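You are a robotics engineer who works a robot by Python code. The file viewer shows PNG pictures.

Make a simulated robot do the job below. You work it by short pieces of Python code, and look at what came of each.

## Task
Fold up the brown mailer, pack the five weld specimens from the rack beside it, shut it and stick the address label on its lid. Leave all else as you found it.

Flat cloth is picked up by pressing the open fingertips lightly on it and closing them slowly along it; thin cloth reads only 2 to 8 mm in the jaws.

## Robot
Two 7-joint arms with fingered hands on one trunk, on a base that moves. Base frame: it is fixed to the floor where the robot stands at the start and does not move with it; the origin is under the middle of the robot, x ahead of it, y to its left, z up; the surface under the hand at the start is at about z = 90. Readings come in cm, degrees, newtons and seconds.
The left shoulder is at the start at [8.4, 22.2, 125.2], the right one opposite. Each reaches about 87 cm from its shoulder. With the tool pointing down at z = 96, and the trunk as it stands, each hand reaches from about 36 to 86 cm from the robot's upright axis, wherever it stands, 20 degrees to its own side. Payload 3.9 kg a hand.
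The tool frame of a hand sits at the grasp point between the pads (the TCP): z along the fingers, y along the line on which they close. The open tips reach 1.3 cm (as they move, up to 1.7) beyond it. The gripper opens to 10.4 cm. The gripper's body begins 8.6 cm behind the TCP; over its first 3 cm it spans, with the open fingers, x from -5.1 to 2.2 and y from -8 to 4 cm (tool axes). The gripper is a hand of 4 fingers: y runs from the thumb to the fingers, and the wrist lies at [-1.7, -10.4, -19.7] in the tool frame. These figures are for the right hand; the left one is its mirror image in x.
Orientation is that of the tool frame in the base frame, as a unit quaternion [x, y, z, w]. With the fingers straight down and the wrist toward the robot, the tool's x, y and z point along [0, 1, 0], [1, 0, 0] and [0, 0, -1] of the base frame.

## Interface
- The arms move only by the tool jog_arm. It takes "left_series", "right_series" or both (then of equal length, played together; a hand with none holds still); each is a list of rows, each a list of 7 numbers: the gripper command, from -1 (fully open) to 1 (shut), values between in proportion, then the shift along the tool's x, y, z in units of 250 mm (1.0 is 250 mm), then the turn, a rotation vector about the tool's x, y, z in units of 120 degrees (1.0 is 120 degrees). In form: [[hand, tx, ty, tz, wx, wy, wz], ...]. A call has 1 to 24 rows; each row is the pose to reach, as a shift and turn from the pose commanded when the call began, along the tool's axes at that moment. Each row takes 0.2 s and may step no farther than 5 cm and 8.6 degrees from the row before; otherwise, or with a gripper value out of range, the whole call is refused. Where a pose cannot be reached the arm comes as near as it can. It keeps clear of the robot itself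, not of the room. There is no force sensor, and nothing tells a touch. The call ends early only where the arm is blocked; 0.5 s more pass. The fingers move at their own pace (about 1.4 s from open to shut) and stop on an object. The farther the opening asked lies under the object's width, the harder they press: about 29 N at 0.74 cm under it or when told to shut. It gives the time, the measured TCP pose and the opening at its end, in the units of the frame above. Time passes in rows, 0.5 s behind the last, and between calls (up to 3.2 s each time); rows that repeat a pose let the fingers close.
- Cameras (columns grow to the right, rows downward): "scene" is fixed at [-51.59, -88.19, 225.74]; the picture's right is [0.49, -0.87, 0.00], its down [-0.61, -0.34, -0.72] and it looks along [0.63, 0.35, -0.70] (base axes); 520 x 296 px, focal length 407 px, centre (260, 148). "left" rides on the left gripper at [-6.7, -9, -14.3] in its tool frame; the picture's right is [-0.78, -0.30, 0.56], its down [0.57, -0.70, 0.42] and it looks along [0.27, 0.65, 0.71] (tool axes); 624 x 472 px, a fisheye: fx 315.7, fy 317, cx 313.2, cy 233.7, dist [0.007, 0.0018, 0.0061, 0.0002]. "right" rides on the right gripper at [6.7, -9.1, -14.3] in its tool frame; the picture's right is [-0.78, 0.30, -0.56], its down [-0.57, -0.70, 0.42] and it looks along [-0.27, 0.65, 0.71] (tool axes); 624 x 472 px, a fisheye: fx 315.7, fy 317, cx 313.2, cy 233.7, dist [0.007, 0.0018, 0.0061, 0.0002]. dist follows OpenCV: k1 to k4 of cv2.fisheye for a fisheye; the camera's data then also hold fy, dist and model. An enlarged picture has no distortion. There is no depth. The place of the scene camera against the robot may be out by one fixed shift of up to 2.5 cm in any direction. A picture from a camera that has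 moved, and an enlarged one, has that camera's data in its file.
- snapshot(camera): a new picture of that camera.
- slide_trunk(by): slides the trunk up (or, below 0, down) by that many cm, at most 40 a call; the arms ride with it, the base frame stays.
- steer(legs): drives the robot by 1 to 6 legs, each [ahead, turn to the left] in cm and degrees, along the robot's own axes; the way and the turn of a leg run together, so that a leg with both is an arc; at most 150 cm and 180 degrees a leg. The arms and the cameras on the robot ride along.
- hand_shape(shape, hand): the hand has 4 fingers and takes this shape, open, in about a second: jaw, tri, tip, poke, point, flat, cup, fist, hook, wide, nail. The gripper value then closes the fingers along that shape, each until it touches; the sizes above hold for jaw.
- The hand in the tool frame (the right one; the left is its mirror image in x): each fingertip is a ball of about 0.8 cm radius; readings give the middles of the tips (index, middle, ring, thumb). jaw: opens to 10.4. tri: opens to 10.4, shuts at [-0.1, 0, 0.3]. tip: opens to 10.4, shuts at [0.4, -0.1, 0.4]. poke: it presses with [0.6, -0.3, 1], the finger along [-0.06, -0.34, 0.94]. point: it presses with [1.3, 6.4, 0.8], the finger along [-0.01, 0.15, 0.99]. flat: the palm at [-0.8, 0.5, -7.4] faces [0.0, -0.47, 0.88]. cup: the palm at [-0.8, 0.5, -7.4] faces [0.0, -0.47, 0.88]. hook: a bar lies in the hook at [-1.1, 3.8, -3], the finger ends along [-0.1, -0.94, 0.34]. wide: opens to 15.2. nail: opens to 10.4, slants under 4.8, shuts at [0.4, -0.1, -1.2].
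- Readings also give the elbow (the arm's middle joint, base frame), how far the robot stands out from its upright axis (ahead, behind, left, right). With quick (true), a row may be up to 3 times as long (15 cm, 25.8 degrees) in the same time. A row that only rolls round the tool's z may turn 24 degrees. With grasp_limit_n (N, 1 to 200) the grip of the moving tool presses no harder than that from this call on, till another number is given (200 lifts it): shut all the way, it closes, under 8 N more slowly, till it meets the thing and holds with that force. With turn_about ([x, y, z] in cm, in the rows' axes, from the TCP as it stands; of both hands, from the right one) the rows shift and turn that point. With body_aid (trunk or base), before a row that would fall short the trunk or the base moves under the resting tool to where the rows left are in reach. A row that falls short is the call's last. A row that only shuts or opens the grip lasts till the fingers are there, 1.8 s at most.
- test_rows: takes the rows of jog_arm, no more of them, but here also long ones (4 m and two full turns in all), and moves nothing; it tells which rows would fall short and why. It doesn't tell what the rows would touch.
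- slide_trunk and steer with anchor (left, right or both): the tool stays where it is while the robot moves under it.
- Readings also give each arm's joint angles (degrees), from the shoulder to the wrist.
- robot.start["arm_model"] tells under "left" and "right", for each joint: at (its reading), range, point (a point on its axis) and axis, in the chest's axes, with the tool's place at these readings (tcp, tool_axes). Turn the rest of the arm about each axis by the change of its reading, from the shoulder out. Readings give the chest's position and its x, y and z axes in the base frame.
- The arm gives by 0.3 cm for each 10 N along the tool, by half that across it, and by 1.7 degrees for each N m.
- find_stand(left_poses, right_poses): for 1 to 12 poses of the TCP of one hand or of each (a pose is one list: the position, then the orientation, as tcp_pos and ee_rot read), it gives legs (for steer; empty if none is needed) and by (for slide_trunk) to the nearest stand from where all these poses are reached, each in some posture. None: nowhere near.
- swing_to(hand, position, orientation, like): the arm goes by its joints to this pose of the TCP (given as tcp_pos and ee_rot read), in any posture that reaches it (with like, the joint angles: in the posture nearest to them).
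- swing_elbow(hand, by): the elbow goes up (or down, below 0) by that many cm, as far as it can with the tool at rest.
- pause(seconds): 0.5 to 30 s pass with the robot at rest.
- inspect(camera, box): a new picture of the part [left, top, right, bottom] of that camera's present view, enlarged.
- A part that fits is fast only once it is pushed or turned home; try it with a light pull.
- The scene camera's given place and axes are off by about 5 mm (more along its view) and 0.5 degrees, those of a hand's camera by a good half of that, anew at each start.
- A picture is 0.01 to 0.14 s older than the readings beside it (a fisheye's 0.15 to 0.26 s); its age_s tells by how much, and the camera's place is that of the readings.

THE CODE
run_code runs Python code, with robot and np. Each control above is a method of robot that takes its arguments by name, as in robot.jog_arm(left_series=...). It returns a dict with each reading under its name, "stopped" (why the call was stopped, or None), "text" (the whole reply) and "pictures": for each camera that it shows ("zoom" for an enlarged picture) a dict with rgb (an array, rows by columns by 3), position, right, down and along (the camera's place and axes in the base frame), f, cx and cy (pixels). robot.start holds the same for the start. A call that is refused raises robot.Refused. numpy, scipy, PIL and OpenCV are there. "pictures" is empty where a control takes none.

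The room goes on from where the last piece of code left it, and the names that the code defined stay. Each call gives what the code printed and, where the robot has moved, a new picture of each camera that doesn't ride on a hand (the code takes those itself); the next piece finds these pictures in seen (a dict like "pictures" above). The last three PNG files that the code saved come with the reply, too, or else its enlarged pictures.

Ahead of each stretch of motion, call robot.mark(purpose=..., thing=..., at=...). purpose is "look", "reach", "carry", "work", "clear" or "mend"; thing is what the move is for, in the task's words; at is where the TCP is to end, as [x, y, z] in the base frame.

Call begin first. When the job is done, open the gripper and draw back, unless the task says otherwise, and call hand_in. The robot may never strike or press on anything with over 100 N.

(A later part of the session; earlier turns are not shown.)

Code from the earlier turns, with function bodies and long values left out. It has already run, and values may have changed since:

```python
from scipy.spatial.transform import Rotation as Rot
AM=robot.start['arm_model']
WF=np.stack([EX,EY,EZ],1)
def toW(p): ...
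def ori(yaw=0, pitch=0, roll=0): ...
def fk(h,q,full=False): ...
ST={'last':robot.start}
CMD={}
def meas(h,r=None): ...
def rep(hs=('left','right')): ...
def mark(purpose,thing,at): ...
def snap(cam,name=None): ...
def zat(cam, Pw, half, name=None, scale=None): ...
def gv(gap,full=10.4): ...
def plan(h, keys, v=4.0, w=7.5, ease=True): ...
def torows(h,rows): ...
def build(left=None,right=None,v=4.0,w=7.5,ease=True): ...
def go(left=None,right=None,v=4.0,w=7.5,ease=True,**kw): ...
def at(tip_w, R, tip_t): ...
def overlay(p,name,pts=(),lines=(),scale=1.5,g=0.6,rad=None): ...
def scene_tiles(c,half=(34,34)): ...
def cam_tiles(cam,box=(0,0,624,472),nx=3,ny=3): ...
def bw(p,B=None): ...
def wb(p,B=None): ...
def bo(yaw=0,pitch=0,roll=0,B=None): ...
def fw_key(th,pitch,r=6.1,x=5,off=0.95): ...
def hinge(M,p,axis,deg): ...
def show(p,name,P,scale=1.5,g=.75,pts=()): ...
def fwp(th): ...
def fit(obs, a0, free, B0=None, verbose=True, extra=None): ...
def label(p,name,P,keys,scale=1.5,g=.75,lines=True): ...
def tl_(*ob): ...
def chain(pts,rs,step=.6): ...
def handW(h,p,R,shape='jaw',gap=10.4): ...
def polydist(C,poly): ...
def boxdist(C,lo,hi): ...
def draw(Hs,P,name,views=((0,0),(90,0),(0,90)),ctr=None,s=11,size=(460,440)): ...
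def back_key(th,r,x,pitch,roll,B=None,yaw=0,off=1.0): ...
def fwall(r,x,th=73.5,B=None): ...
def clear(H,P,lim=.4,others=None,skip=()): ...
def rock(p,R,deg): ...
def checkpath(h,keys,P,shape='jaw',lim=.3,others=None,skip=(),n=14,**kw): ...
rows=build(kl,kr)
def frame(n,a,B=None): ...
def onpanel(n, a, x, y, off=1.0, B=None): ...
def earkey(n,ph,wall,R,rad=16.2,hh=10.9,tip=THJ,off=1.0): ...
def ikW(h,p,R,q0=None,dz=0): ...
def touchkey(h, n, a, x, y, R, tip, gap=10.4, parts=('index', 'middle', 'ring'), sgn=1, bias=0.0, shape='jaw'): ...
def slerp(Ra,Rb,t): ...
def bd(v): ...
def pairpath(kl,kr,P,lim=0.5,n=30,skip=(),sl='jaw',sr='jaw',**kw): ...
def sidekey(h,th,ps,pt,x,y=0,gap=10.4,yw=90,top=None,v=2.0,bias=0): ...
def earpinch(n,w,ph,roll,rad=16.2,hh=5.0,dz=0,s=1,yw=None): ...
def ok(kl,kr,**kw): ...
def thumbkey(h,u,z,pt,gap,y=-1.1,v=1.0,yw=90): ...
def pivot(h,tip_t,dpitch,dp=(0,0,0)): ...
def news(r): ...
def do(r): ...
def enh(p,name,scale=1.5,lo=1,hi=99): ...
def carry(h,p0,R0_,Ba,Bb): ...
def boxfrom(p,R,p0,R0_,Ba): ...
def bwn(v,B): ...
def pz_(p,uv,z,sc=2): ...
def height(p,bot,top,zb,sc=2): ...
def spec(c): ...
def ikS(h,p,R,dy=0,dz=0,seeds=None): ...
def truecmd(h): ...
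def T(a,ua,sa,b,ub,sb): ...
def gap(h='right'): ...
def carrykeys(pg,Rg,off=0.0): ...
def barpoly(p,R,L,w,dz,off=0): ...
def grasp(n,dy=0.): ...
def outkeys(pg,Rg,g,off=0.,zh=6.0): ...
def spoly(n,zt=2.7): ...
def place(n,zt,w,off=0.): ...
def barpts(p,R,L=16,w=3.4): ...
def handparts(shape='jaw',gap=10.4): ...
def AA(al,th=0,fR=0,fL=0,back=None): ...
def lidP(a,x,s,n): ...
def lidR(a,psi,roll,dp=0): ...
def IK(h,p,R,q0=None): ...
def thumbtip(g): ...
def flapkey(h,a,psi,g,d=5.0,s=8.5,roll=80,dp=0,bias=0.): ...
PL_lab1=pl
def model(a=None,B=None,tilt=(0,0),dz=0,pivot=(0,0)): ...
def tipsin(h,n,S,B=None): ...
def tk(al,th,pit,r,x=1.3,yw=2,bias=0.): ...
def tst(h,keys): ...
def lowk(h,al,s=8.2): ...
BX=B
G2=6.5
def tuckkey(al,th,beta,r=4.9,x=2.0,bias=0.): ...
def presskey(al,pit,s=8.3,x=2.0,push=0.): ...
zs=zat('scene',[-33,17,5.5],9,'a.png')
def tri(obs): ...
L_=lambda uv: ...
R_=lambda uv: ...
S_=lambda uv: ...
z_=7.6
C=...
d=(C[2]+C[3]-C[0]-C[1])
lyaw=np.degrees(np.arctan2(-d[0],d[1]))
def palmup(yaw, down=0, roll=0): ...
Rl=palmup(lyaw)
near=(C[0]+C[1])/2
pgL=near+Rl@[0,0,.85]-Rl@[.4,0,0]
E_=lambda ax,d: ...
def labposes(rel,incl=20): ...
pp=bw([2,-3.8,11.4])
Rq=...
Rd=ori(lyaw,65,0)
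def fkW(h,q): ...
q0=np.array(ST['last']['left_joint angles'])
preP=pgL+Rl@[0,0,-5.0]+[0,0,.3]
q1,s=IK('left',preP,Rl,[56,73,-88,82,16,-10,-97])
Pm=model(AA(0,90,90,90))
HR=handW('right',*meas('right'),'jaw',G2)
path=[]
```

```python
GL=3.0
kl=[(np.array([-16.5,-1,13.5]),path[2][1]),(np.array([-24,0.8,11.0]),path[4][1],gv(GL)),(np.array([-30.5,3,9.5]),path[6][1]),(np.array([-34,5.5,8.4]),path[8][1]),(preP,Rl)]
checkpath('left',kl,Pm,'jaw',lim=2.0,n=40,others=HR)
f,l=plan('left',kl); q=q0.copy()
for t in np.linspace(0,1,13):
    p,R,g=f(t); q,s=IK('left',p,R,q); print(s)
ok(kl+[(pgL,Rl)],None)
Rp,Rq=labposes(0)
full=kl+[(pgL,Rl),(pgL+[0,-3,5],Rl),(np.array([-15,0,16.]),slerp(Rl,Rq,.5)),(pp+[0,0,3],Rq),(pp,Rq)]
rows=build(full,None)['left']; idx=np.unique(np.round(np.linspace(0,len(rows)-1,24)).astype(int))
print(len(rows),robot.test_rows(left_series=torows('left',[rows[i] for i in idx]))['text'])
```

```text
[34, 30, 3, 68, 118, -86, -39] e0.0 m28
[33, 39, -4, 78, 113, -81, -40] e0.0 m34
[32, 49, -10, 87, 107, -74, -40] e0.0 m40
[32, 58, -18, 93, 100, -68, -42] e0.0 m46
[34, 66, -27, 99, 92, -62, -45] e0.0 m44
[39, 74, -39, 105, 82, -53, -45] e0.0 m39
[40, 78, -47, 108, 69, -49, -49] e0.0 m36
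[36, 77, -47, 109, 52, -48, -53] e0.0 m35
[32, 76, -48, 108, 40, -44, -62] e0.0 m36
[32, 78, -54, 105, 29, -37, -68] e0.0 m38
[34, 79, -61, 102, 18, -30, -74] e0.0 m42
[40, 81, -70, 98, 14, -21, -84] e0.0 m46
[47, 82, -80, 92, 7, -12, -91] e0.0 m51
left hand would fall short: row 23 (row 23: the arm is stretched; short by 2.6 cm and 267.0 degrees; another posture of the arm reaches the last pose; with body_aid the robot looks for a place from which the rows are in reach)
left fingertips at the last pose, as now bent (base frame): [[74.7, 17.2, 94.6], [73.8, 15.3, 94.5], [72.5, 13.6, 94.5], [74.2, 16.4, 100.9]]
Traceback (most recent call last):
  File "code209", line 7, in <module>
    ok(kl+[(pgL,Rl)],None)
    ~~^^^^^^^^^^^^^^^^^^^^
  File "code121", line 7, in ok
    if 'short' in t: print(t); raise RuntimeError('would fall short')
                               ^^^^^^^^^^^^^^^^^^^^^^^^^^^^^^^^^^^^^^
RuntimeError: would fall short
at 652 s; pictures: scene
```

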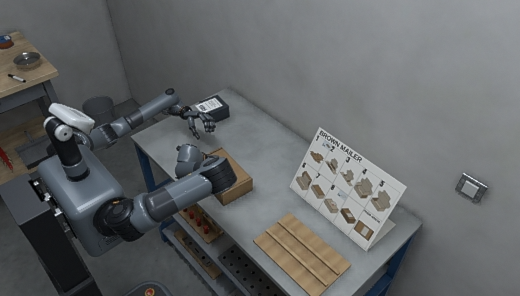

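```python
def unwrap(rs):
    out=[]; prev=np.zeros(3)
    for r in rs:
        v=np.array(r[4:])*120; n=np.linalg.norm(v)
        if n>1e-6:
            w=v*(n-360)/n
            if np.linalg.norm(w-prev)<np.linalg.norm(v-prev): v=w
        prev=v; out.append(list(r[:4])+[float(x) for x in v/120])
    return out
def longtest(h,keys):
    rows=build(keys if h=='left' else None,keys if h=='right' else None)[h]; idx=np.unique(np.round(np.linspace(0,len(rows)-1,24)).astype(int))
    print(len(rows),robot.test_rows(**{h+'_series':unwrap(torows(h,[rows[i] for i in idx]))})['text'])
longtest('left',kl+[(pgL,Rl)])
Rp,Rq=labposes(0)
longtest('left',kl+[(pgL,Rl),(pgL+[0,-3,5],Rl),(np.array([-15,0,16.]),slerp(Rl,Rq,.5)),(pp+[0,0,3],Rq),(pp,Rq)])
print(len(build(kl,None)['left']))
```

```text
30 every row is in reach
left fingertips at the last pose, as now bent (base frame): [[74.7, 17.2, 94.6], [73.8, 15.3, 94.5], [72.5, 13.6, 94.5], [74.2, 16.4, 100.9]]
47 left hand would fall short: row 22, 23, 24 (row 22: the arm would meet the other arm; short by 5.4 cm and 2.0 degrees; the last pose is in reach with the trunk moved by 15.0 cm; with body_aid the robot looks for a place from which the rows are in reach)
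left fingertips at the last pose, as now bent (base frame): [[40.1, -14.9, 98.4], [39.2, -16.8, 98.3], [38.0, -18.5, 98.5], [41.6, -16.6, 104.4]]
29
at 652 s; pictures: scene
```

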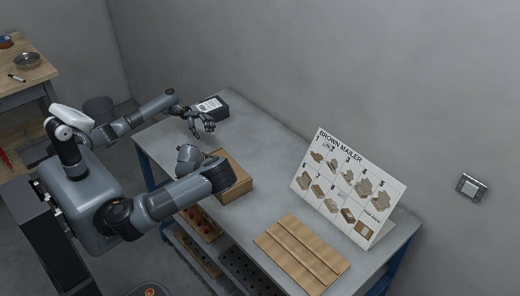

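```python
mark('reach','address label',preP)
go(kl,None)
rep(['left'])
def labpoly(C): return np.array(list(C)+[C[0]])
pl=snap('left'); overlay(pl,'a.png',(),[labpoly(C)],1.5,.75)
zl=zat('left',near+[0,3,0],8,'b.png'); show(zl,'b.png',{},1.5,.8)
zs=zat('scene',[-33,13,6.5],9,'c.png'); show(zs,'c.png',{},2,.9)
```

```text
left tcp [-33.97   7.93   7.9 ] ypr [-20.7 -89.7 166.3] dev [-0.02  0.04  0.  ] 0.3 gap 2.93 jaw
   tips(tool) [[-0.91, 2.2, 0.39], [1.17, 2.32, 0.43], [3.11, 2.33, -0.05], [0.06, -2.42, 0.35]] 
   tips(W) [[-34.83, 8.44, 5.7], [-32.76, 8.23, 5.58], [-30.89, 7.52, 5.57], [-33.87, 8.26, 10.32]] 
   q [36.3, 79.2, -65.0, 95.0, 21.1, -17.2, -110.4] elbow [-43. -43.  31.]
at 660 s; pictures: scene, a.png, b.png, c.png
```

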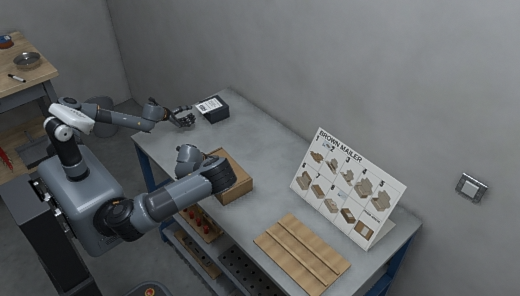

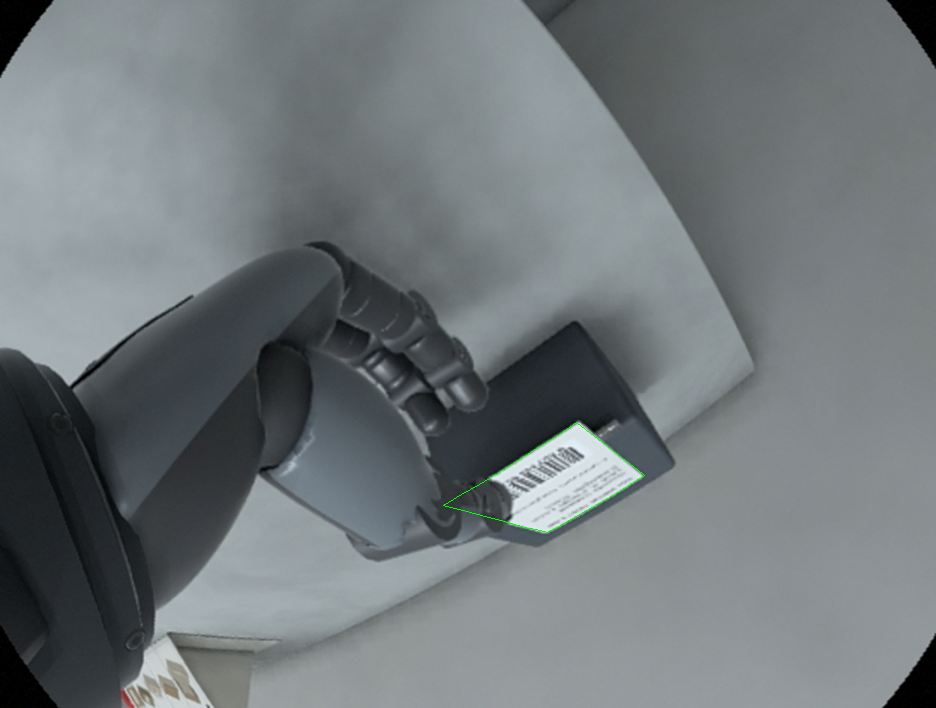

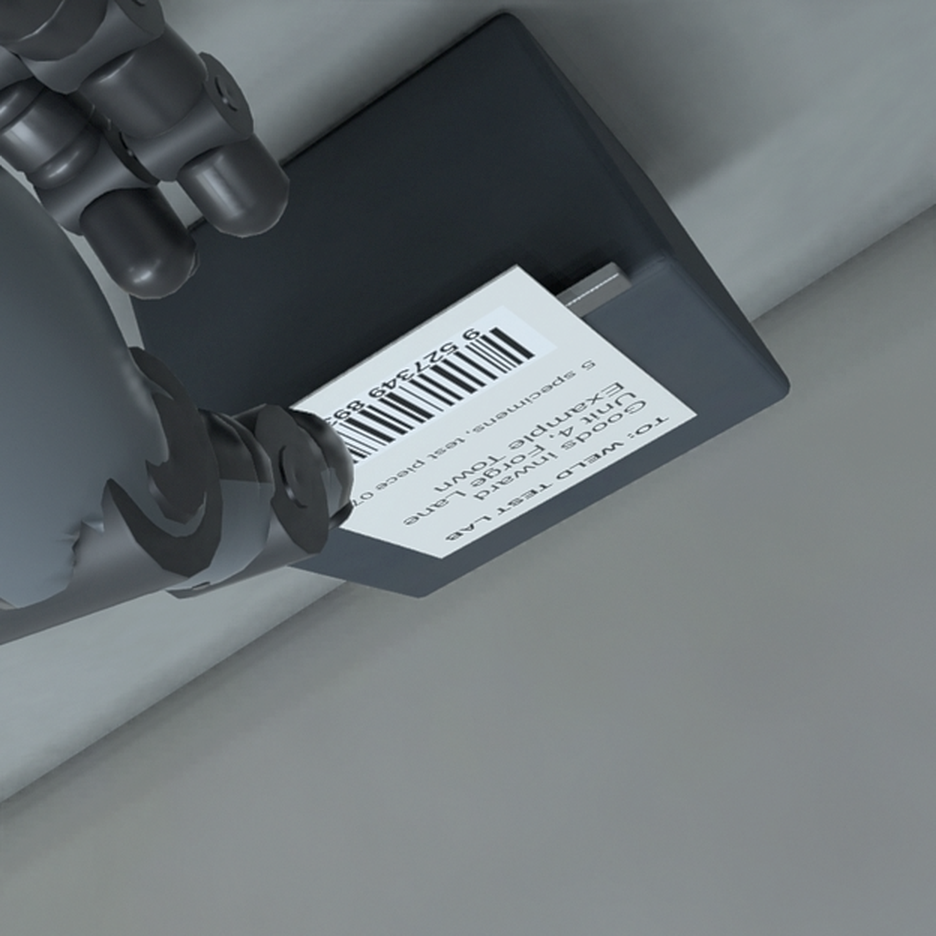

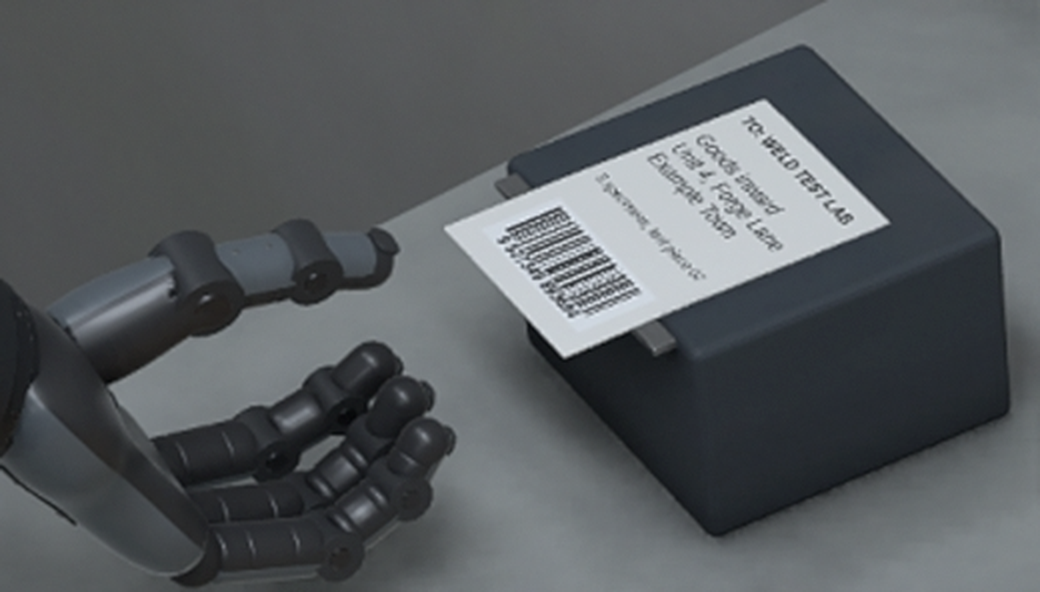

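```python
Z=lambda uv:(zl,uv,1.5,(0,0)); S_=lambda uv:(zs,uv,2,(0,0))
nl=tri([Z((517,266)),S_((443,229))]); fl_=tri([Z((697,413)),S_((763,99))]); fr=tri([Z((441,558)),S_((891,224))]); nr=tri([L_((255,717)),S_((564,358))]); plt_=tri([Z((612,262)),S_((494,183))])
print(nl,nr,fr,fl_,plt_,sep='\n')
print([np.round(Rl.T@(x[0]-pgL),2) for x in (nl,nr,fr,fl_,plt_)])
```

```text
(array([-36.85,  12.53,   7.58]), array([0.08, 0.08]))
(array([-29.33,  11.56,   7.47]), array([0.01, 0.01]))
(array([-27.79,  22.94,   7.6 ]), array([0.05, 0.05]))
(array([-35.38,  23.82,   7.64]), array([0.02, 0.02]))
(array([-37.73,  15.07,   7.41]), array([0.02, 0.02]))
[array([-3.44,  0.02, -0.75]), array([ 4.14,  0.13, -0.8 ]), array([ 4.29, -0.  , 10.69]), array([-3.35, -0.04, 10.64]), array([-4.62,  0.19,  1.67])]
at 660 s; pictures: none, as the robot has not moved
```

```python
pg=pgL+[0,0,-0.08]+Rl@[0,0,0.05]
kl=[(pg,Rl,None,1.8)]
ok(kl,None)
mark('reach','address label',pg)
go(kl,None)
rep(['left'])
go([(pg,Rl,1)],None,grasp_limit_n=15)
rep(['left'])
pl=snap('left'); overlay(pl,'a.png',(),[labpoly(C)],1.5,.75)
zl=zat('left',near+[0,2,0],6,'b.png'); show(zl,'b.png',{},1.5,.8)
zs=zat('scene',[-33,14,6.5],7,'c.png'); overlay(zs,'c.png',(),[labpoly(C)],2,.9)
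```

```text
left tcp [-33.33  12.85   7.55] ypr [-57.6 -89.7 129.4] dev [ 0.   -0.06  0.03] 0.3 gap 2.93 jaw
   tips(tool) [[-0.91, 2.2, 0.39], [1.17, 2.32, 0.43], [3.11, 2.33, -0.05], [0.06, -2.42, 0.35]] 
   tips(W) [[-34.18, 13.35, 5.35], [-32.11, 13.14, 5.24], [-30.24, 12.43, 5.23], [-33.24, 13.18, 9.97]] 
   q [47.0, 71.5, -73.0, 83.8, 29.9, -15.8, -116.9] elbow [-41. -39.  30.]
left tcp [-33.38  12.84   7.54] ypr [-65.7 -89.8 121.3] dev [-0.04 -0.06  0.02] 0.2 gap 0.0 jaw
   tips(tool) [[-0.71, 0.6, 0.4], [1.09, 0.72, 0.26], [2.95, 0.19, -0.02], [-0.02, -0.62, 0.19]] 
   tips(W) [[-34.03, 13.33, 6.94], [-32.26, 12.97, 6.82], [-30.45, 12.46, 7.36], [-33.37, 13.03, 8.16]] 
   q [46.9, 71.7, -72.9, 84.0, 29.8, -15.9, -116.8] elbow [-41. -39.  30.]
at 663 s; pictures: scene, a.png, b.png, c.png
```

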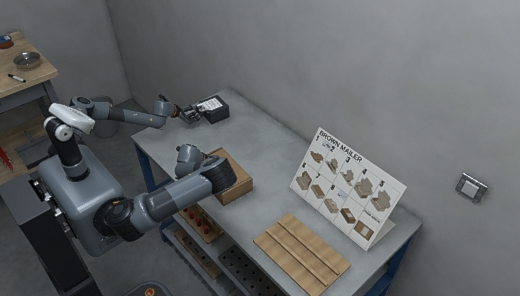

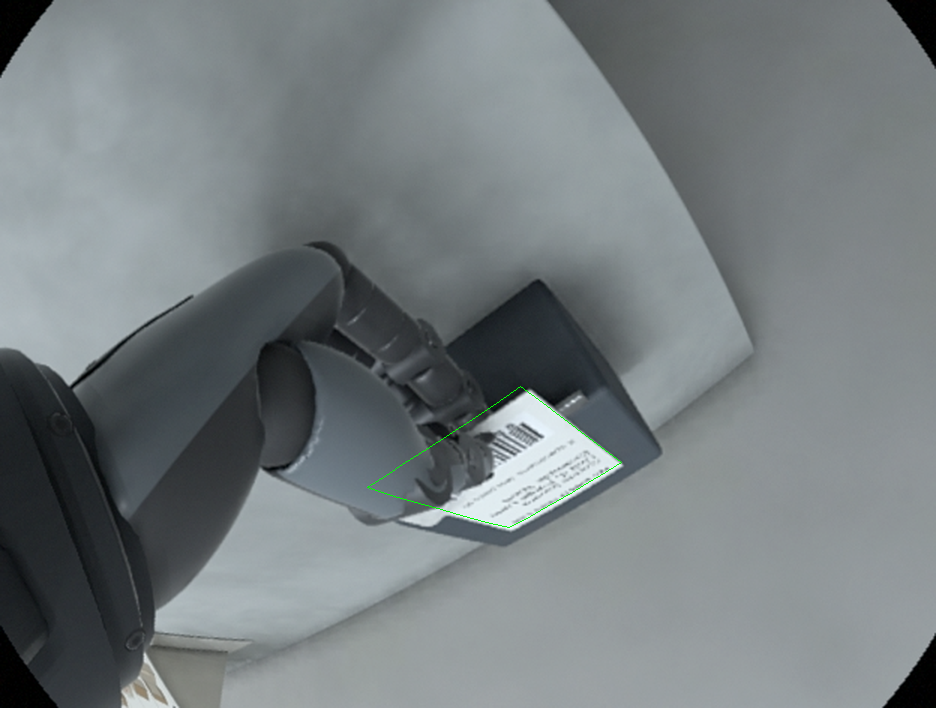

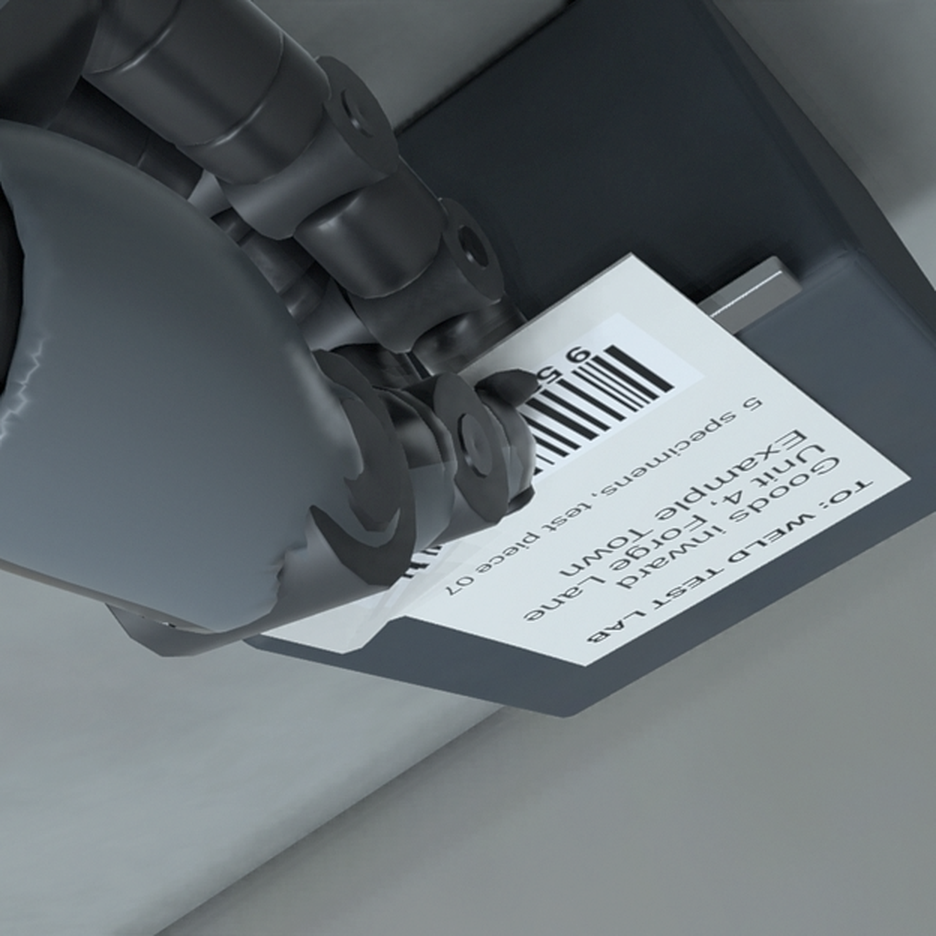

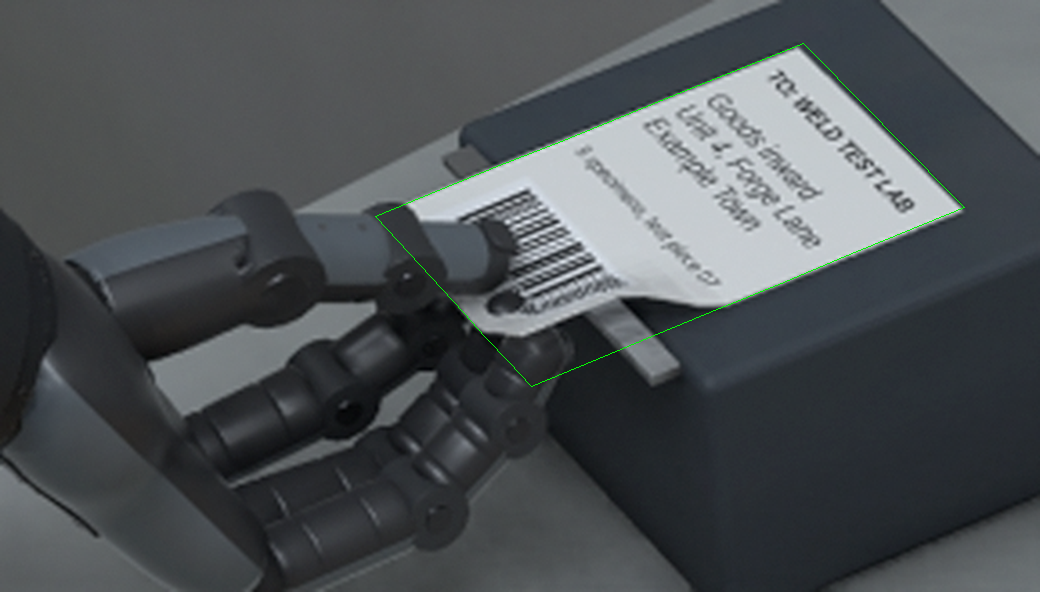

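```python
zs0=zat('scene',[-32,13,7.5],3.5,'a.png'); show(zs0,'a.png',{},2,.8)
p1=pg+Rl@[0,0,-1.6]+[0,0,1.0]
mark('carry','address label',p1)
go([(p1,Rl,1,0.5)],None)
rep(['left'])
zl=zat('left',near+[0,2,0],7,'b.png'); show(zl,'b.png',{},1.5,.8)
zs=zat('scene',[-33,15,6.5],8,'c.png'); overlay(zs,'c.png',(),[labpoly(C)],2,.9)
```

```text
left tcp [-33.5   11.23   8.64] ypr [-57.6 -89.7 129.4] dev [ 0.03 -0.09  0.12] 0.3 gap 0.0 jaw
   tips(tool) [[-0.61, 0.52, 0.37], [1.09, 0.72, 0.26], [2.95, 0.19, -0.02], [-0.02, -0.62, 0.19]] 
   tips(W) [[-34.06, 11.67, 8.12], [-32.39, 11.35, 7.92], [-30.58, 10.85, 8.46], [-33.5, 11.42, 9.26]] 
   q [45.1, 75.4, -71.4, 89.0, 28.2, -16.9, -114.9] elbow [-42. -40.  31.]
at 665 s; pictures: scene, a.png, b.png, c.png
```

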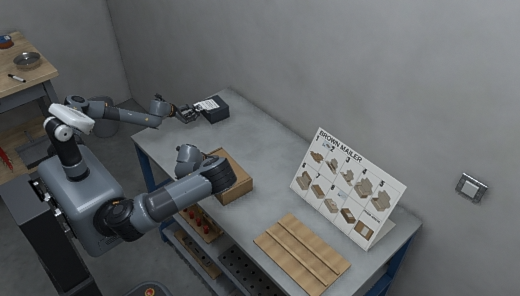

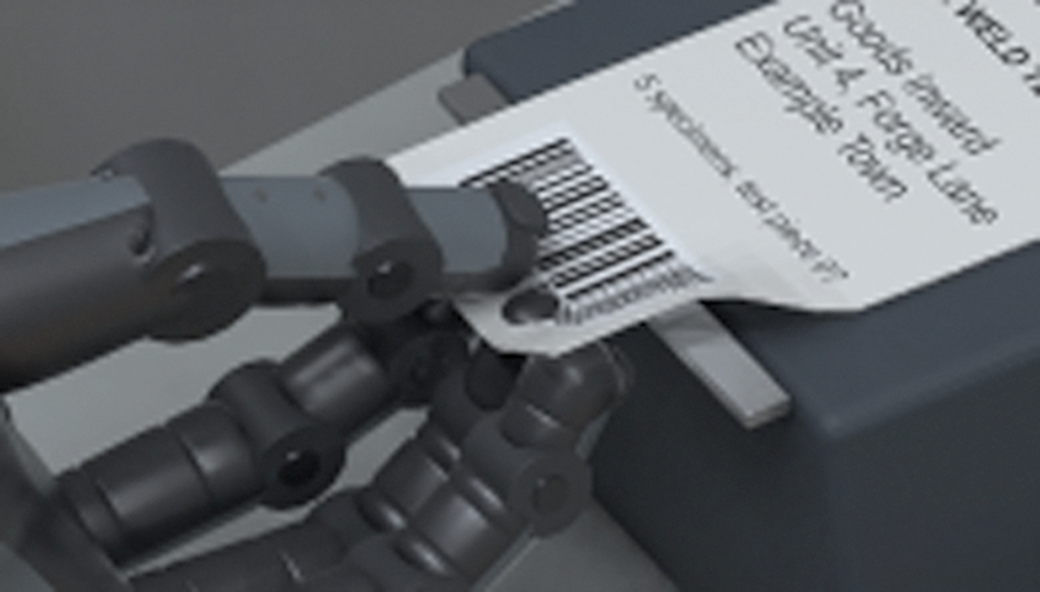

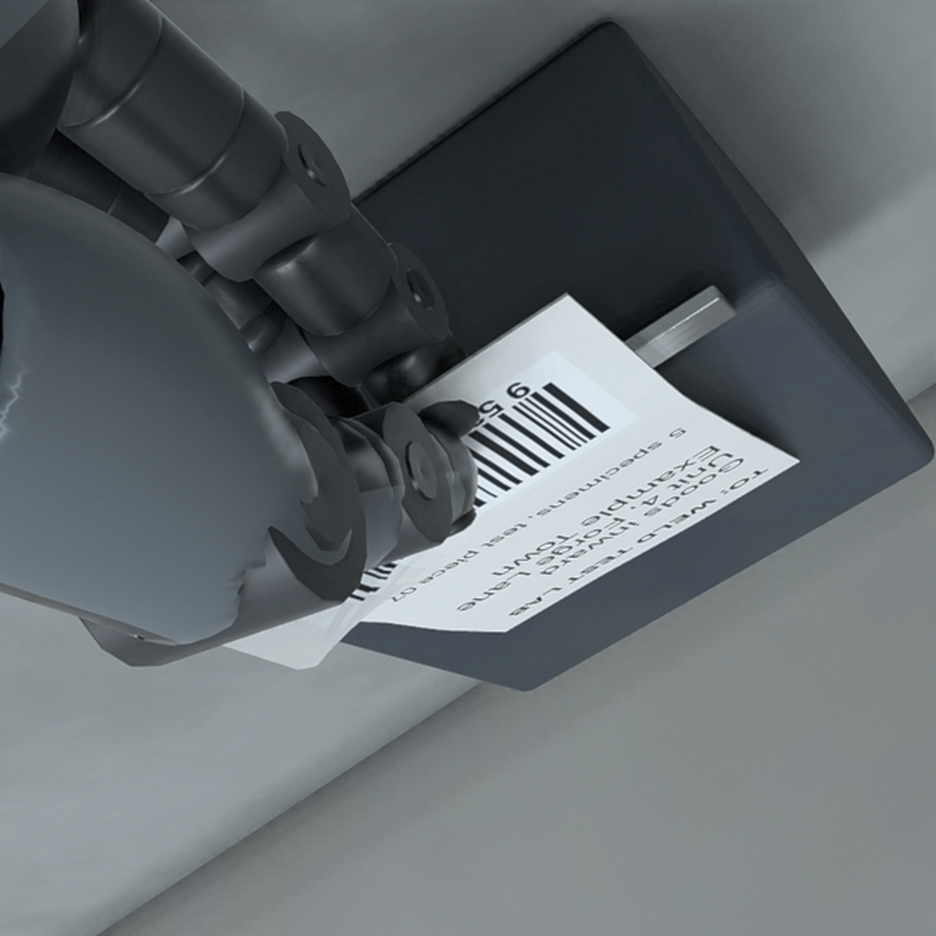

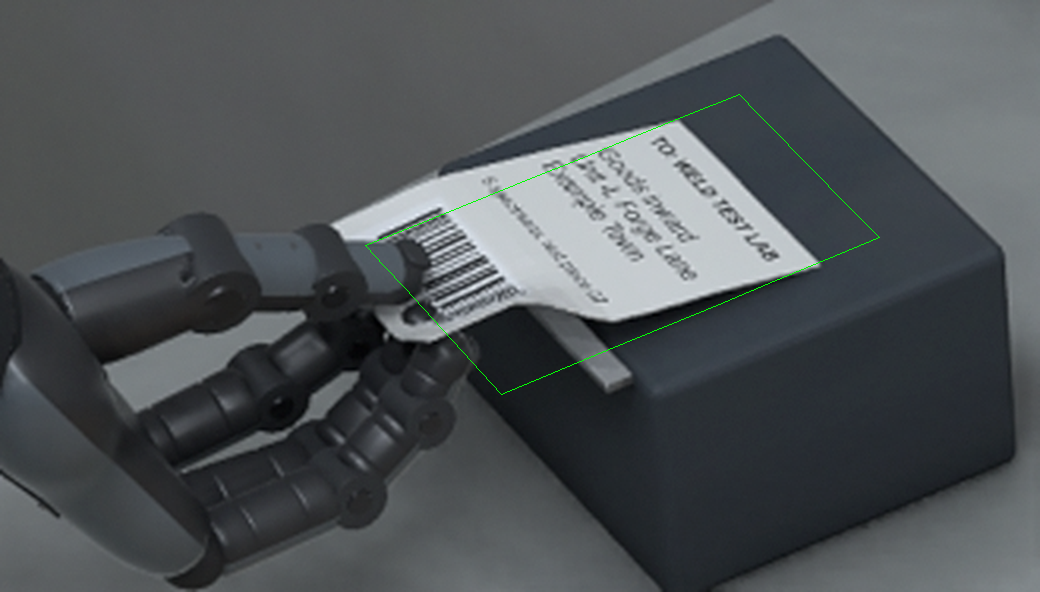

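```python
Rmid=palmup(-6.5,0)
pm=np.array([-17.,1.0,19.0])
kl=[(p1+[0.3,-1.2,5.0],Rl,1,1.8),(np.array([-28,6.5,18.0]),Rl,1,2.5),(pm,Rmid,1,2.5)]
checkpath('left',kl,Pm,'jaw',lim=2.0,n=20,others=HR,skip=('disp',))
ok(kl,None)
mark('carry','address label',pm)
go(kl,None)
rep(['left'])
pl=snap('left'); show(pl,'a.png',{})
zr=zat('right',pm+[0.5,4,-2],9,'b.png'); show(zr,'b.png',{},1.5,.8)
zs=zat('scene',pm+[0.5,4,-2],9,'c.png'); show(zs,'c.png',{},2,.9)
```

```text
left tcp [-17.02   0.99  19.04] ypr [-38.8 -89.9 147.5] dev [-0.02 -0.01  0.04] 0.2 gap 0.0 jaw
   tips(tool) [[-0.61, 0.52, 0.37], [1.09, 0.72, 0.26], [2.95, 0.19, -0.02], [-0.02, -0.62, 0.19]] 
   tips(W) [[-17.59, 1.43, 18.52], [-15.91, 1.13, 18.32], [-14.09, 0.65, 18.85], [-17.02, 1.18, 19.66]] 
   q [50.6, 84.1, -68.8, 128.6, 21.9, -49.1, -98.5] elbow [-43. -42.  36.]
at 667 s; pictures: scene, a.png, b.png, c.png
```

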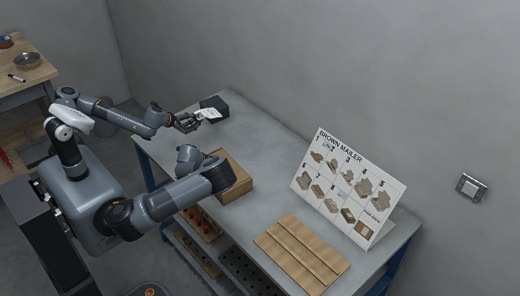

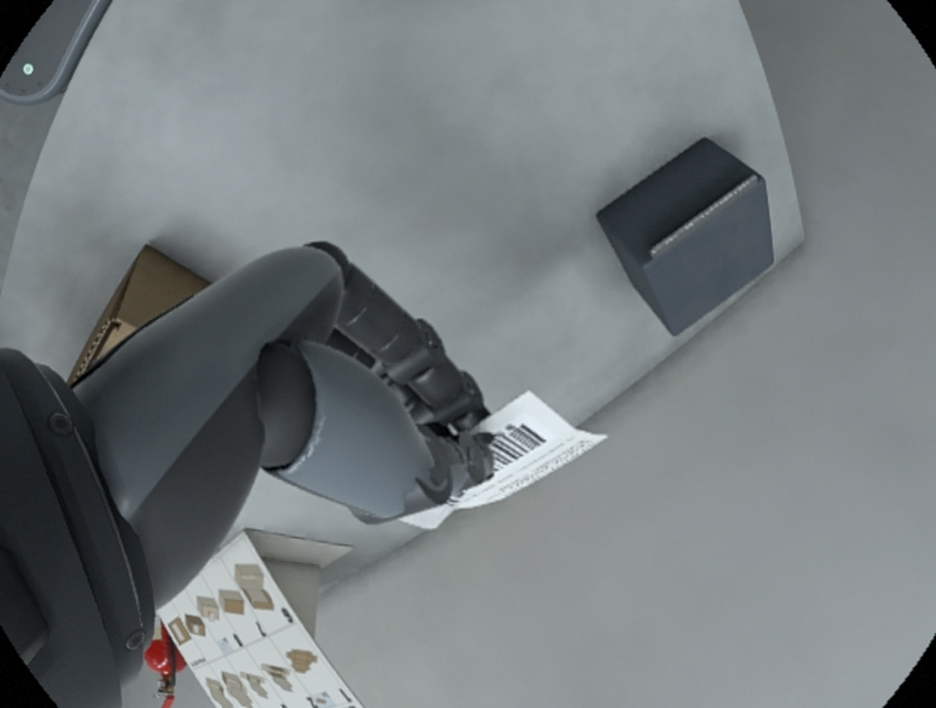

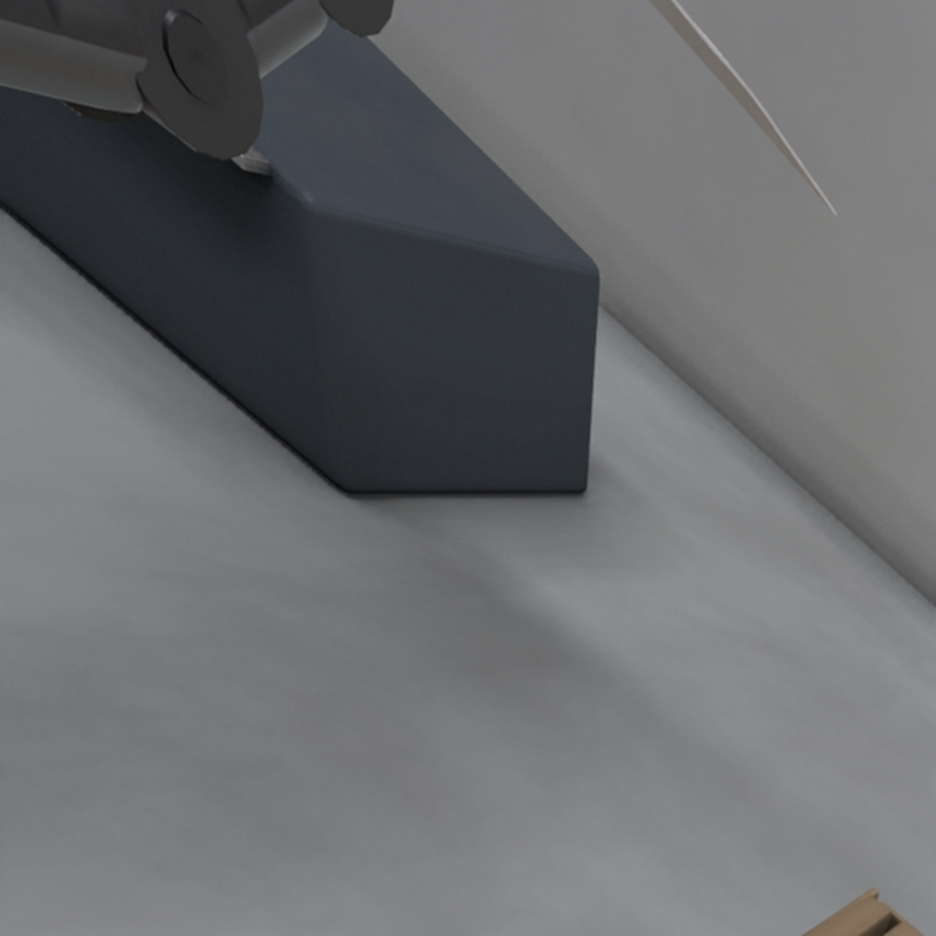

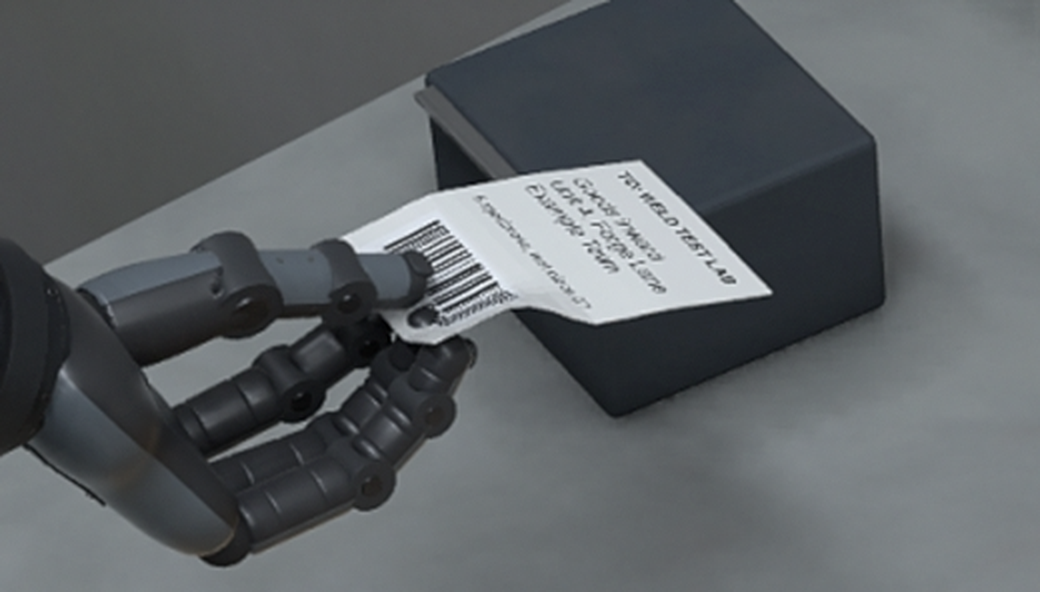

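```python
zl=zat('left',pm+[0.5,6,-1],7,'a.png'); show(zl,'a.png',{},1.5,.9)
pr=snap('right'); show(pr,'b.png',model(AA(0,90,90,90)),g=.7)
p,R=meas('left')
P1=tri([(pl,(608,436),1.5,(0,0)),(zs,(641,160),2,(0,0))]); P2=tri([(zr,(836,214),1.5,(0,0)),(zs,(772,293),2,(0,0))])
for Pq in (P1,P2): print(Pq,np.round(R.T@(Pq[0]-p),2))
print(np.linalg.norm(P1[0]-P2[0]))
zb=zat('scene',bw([0,0,6]),12,'c.png'); show(zb,'c.png',model(AA(0,90,90,90)),2)
```

```text
(array([-19.17,  11.48,  17.59]), array([0.04, 0.04])) [-3.29  1.46 10.19]
(array([-11.86,  10.82,  17.08]), array([0.02, 0.02])) [ 4.05  1.98 10.33]
7.35743161707943
at 667 s; pictures: a.png, b.png, c.png
```

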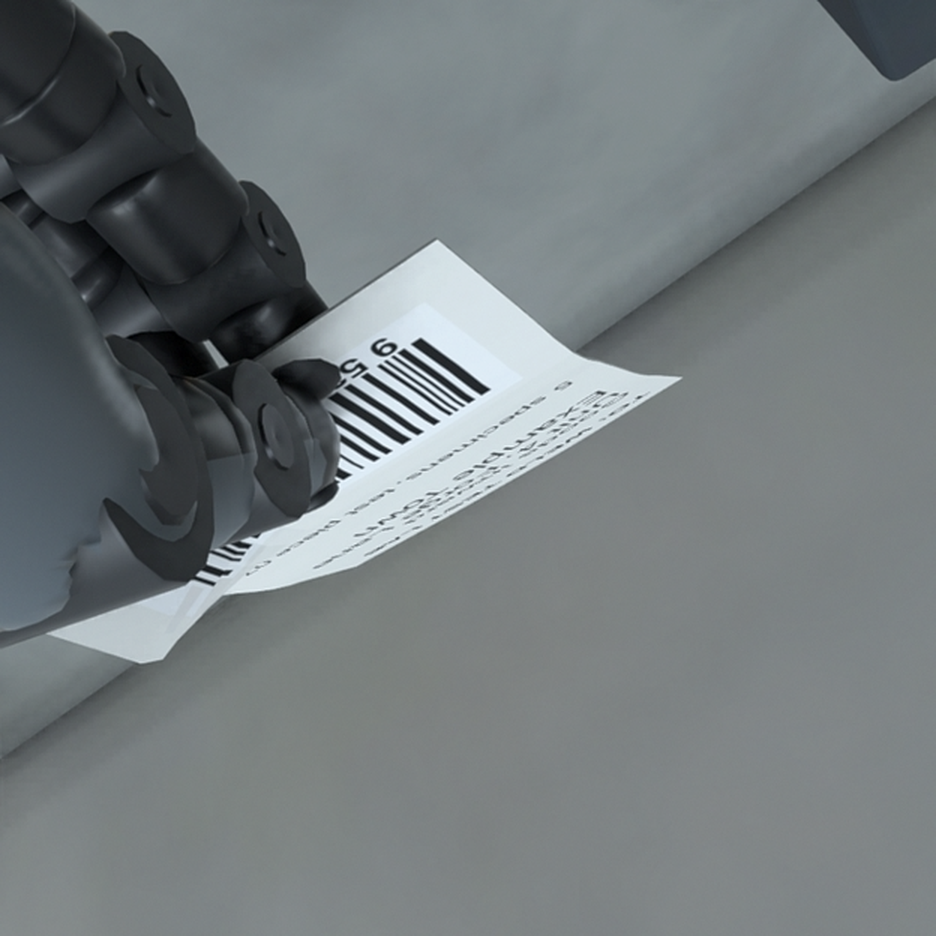

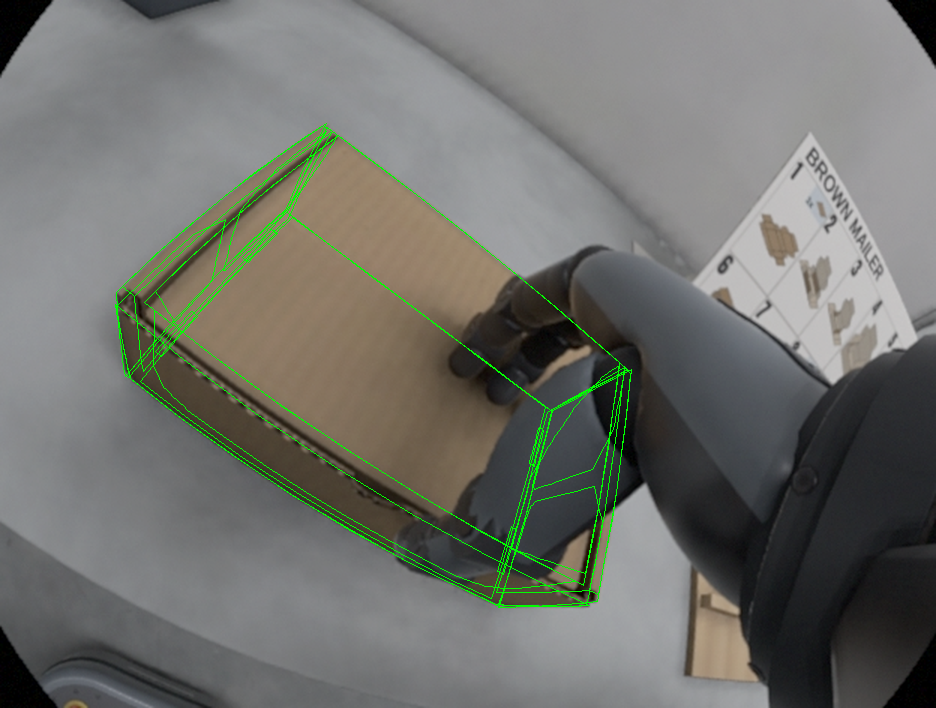

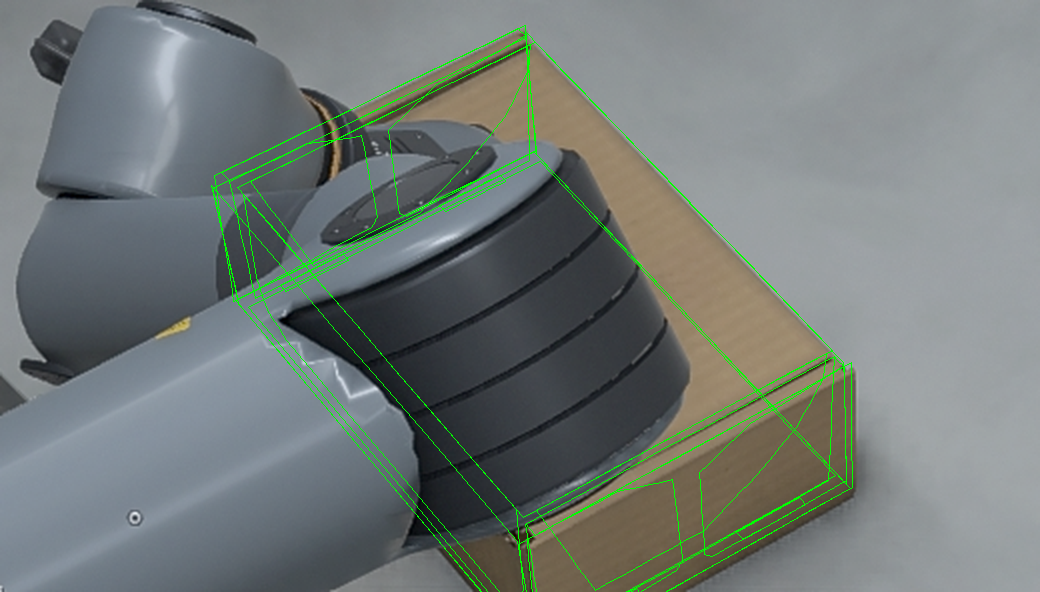

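```python
FAR=np.array([0.38,1.68,10.27]); ZL=7.82
Rq=palmup(BX['yaw']-1.0,20,-3.5)
tgt=bw([2.1,5.85,ZL])
pq=at(tgt,Rq,FAR); print(np.round(wb(pq),2),[np.round(wb(pq+Rq@c),2) for c in ([-3.29,1.46,10.19],[4.05,1.98,10.33])])
hov=pq+[0,0,2.6]
RPin=bo(62,8,0); IDS=np.array([.72,.9,.4])
pin=at(bw([1.3,4.3,ZL+.8]),RPin,IDS); prepin=pin+bd([6.0,1.5,4.5])
pc,Rc=CMD['right']
kr=[(pc+[0.3,0,2.5],Rc,None,2.0),(bw([9,0.5,13.5]),slerp(Rc,RPin,.55),gv(2.5)),(prepin,RPin,gv(.3))]
kl=[(np.array([-12,-1.5,19.0]),slerp(Rmid,Rq,.2),1),(np.array([0,-6.0,18.0]),slerp(Rmid,Rq,.7),1),(hov,Rq,1)]
pairpath(kl,kr,Pm,2.0,25,skip=('lid','tuck','front'))
print(clear(handW('left',pq-[0,0,1],Rq,'jaw',1.5),Pm,2.5,handW('right',pin,RPin,'jaw',.3)))
print(IK('left',hov,Rq)[1],IK('right',pin,RPin)[1])
ok(kl+[(pq-[0,0,1],Rq)],kr+[(pin,RPin)],v=3)
draw([handW('left',pq,Rq,'jaw',0),handW('right',pin,RPin,'jaw',.3)],Pm,'a.png',ctr=bw([4,-4,16]),s=9)
```

```text
[ 1.46 -3.23 12.89] [array([-1.58,  5.84,  7.84]), array([5.78, 5.82, 7.73])]
index-front 1.2; index-lid 1.2; index-tuck 1.2; middle-front 0.5; middle-lid 0.6; middle-tuck 0.6; ring-front 1.1; ring-lid 1.2; ring-tuck 1.2
[87, 47, -90, 126, 50, -74, -77] e0.0 m17 [91, 56, -112, 86, -33, 18, 130] e0.0 m35
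at 667 s; pictures: scene, a.png
```

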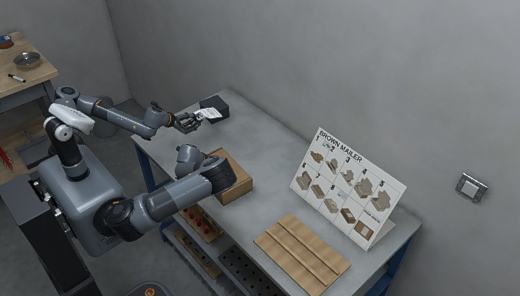

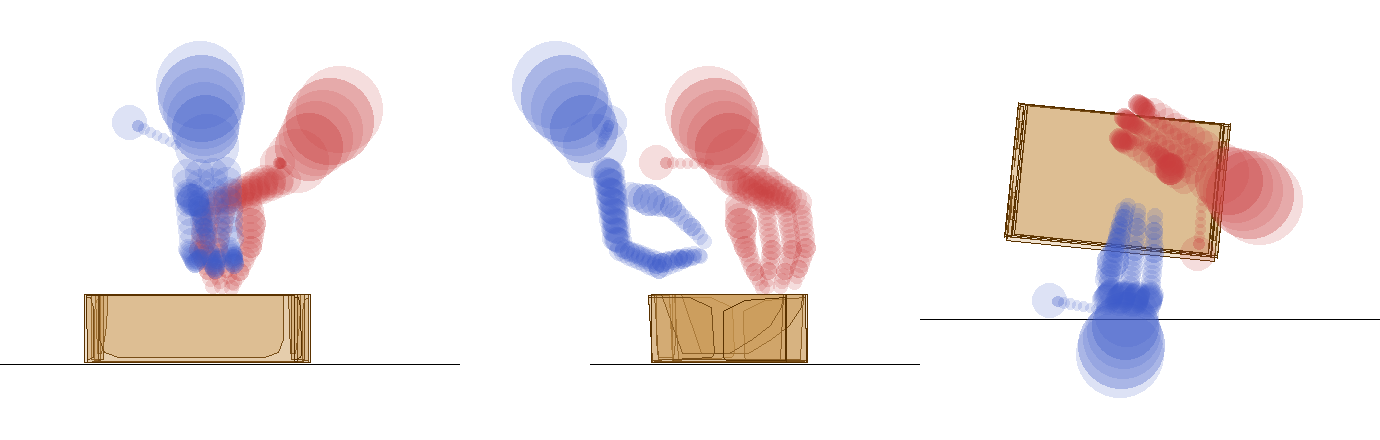

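```python
mark('carry','address label',hov)
go(kl,kr,v=2.6,w=6)
rep()
Pm=model(AA(0,90,90,90))
goal=np.array([bw([2.05+x,y,ZL]) for x,y in [(-3.8,-5.8),(3.8,-5.8),(3.8,5.8),(-3.8,5.8),(-3.8,-5.8)]])
pl=snap('left'); overlay(pl,'a.png',(),[Pm['lid'],goal],1.5,.8)
pr=snap('right'); overlay(pr,'b.png',(),[Pm['lid'],goal],1.5,.8)
zs=zat('scene',bw([1,1,10]),11,'c.png'); overlay(zs,'c.png',(),[Pm['lid'],goal],2,.9)
```

```text
left tcp [ 7.74 -7.85 15.48] ypr [-176.8  -69.9    9.2] dev [ 0.01  0.13 -0.01] 0.2 gap 0.0 jaw
   tips(tool) [[-0.61, 0.52, 0.37], [1.09, 0.72, 0.26], [2.95, 0.19, -0.02], [-0.02, -0.62, 0.19]] 
   tips(W) [[7.18, -7.62, 14.83], [8.86, -7.96, 14.78], [10.67, -8.21, 15.47], [7.73, -7.45, 16.0]] 
   q [68.1, 41.7, -74.2, 125.0, 41.9, -86.7, -87.6] elbow [-27. -27.  30.]
right tcp [15.57  0.58 13.49] ypr [56.5  7.8 -0.1] dev [-0.05  0.08  0.1 ] 0.3 gap 0.44 jaw
   tips(tool) [[0.7, 0.76, 0.32], [-1.1, 0.79, 0.31], [-2.91, 1.01, -0.04], [0.1, -0.75, 0.2]] 
   tips(W) [[14.52, 0.43, 13.28], [15.49, 1.95, 13.29], [16.35, 3.55, 13.67], [16.11, 0.1, 13.19]] 
   q [119.5, 53.3, -146.4, 99.9, 44.3, 18.0, 67.5] elbow [ 39. -31.  52.]
at 670 s; pictures: scene, a.png, b.png, c.png
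```

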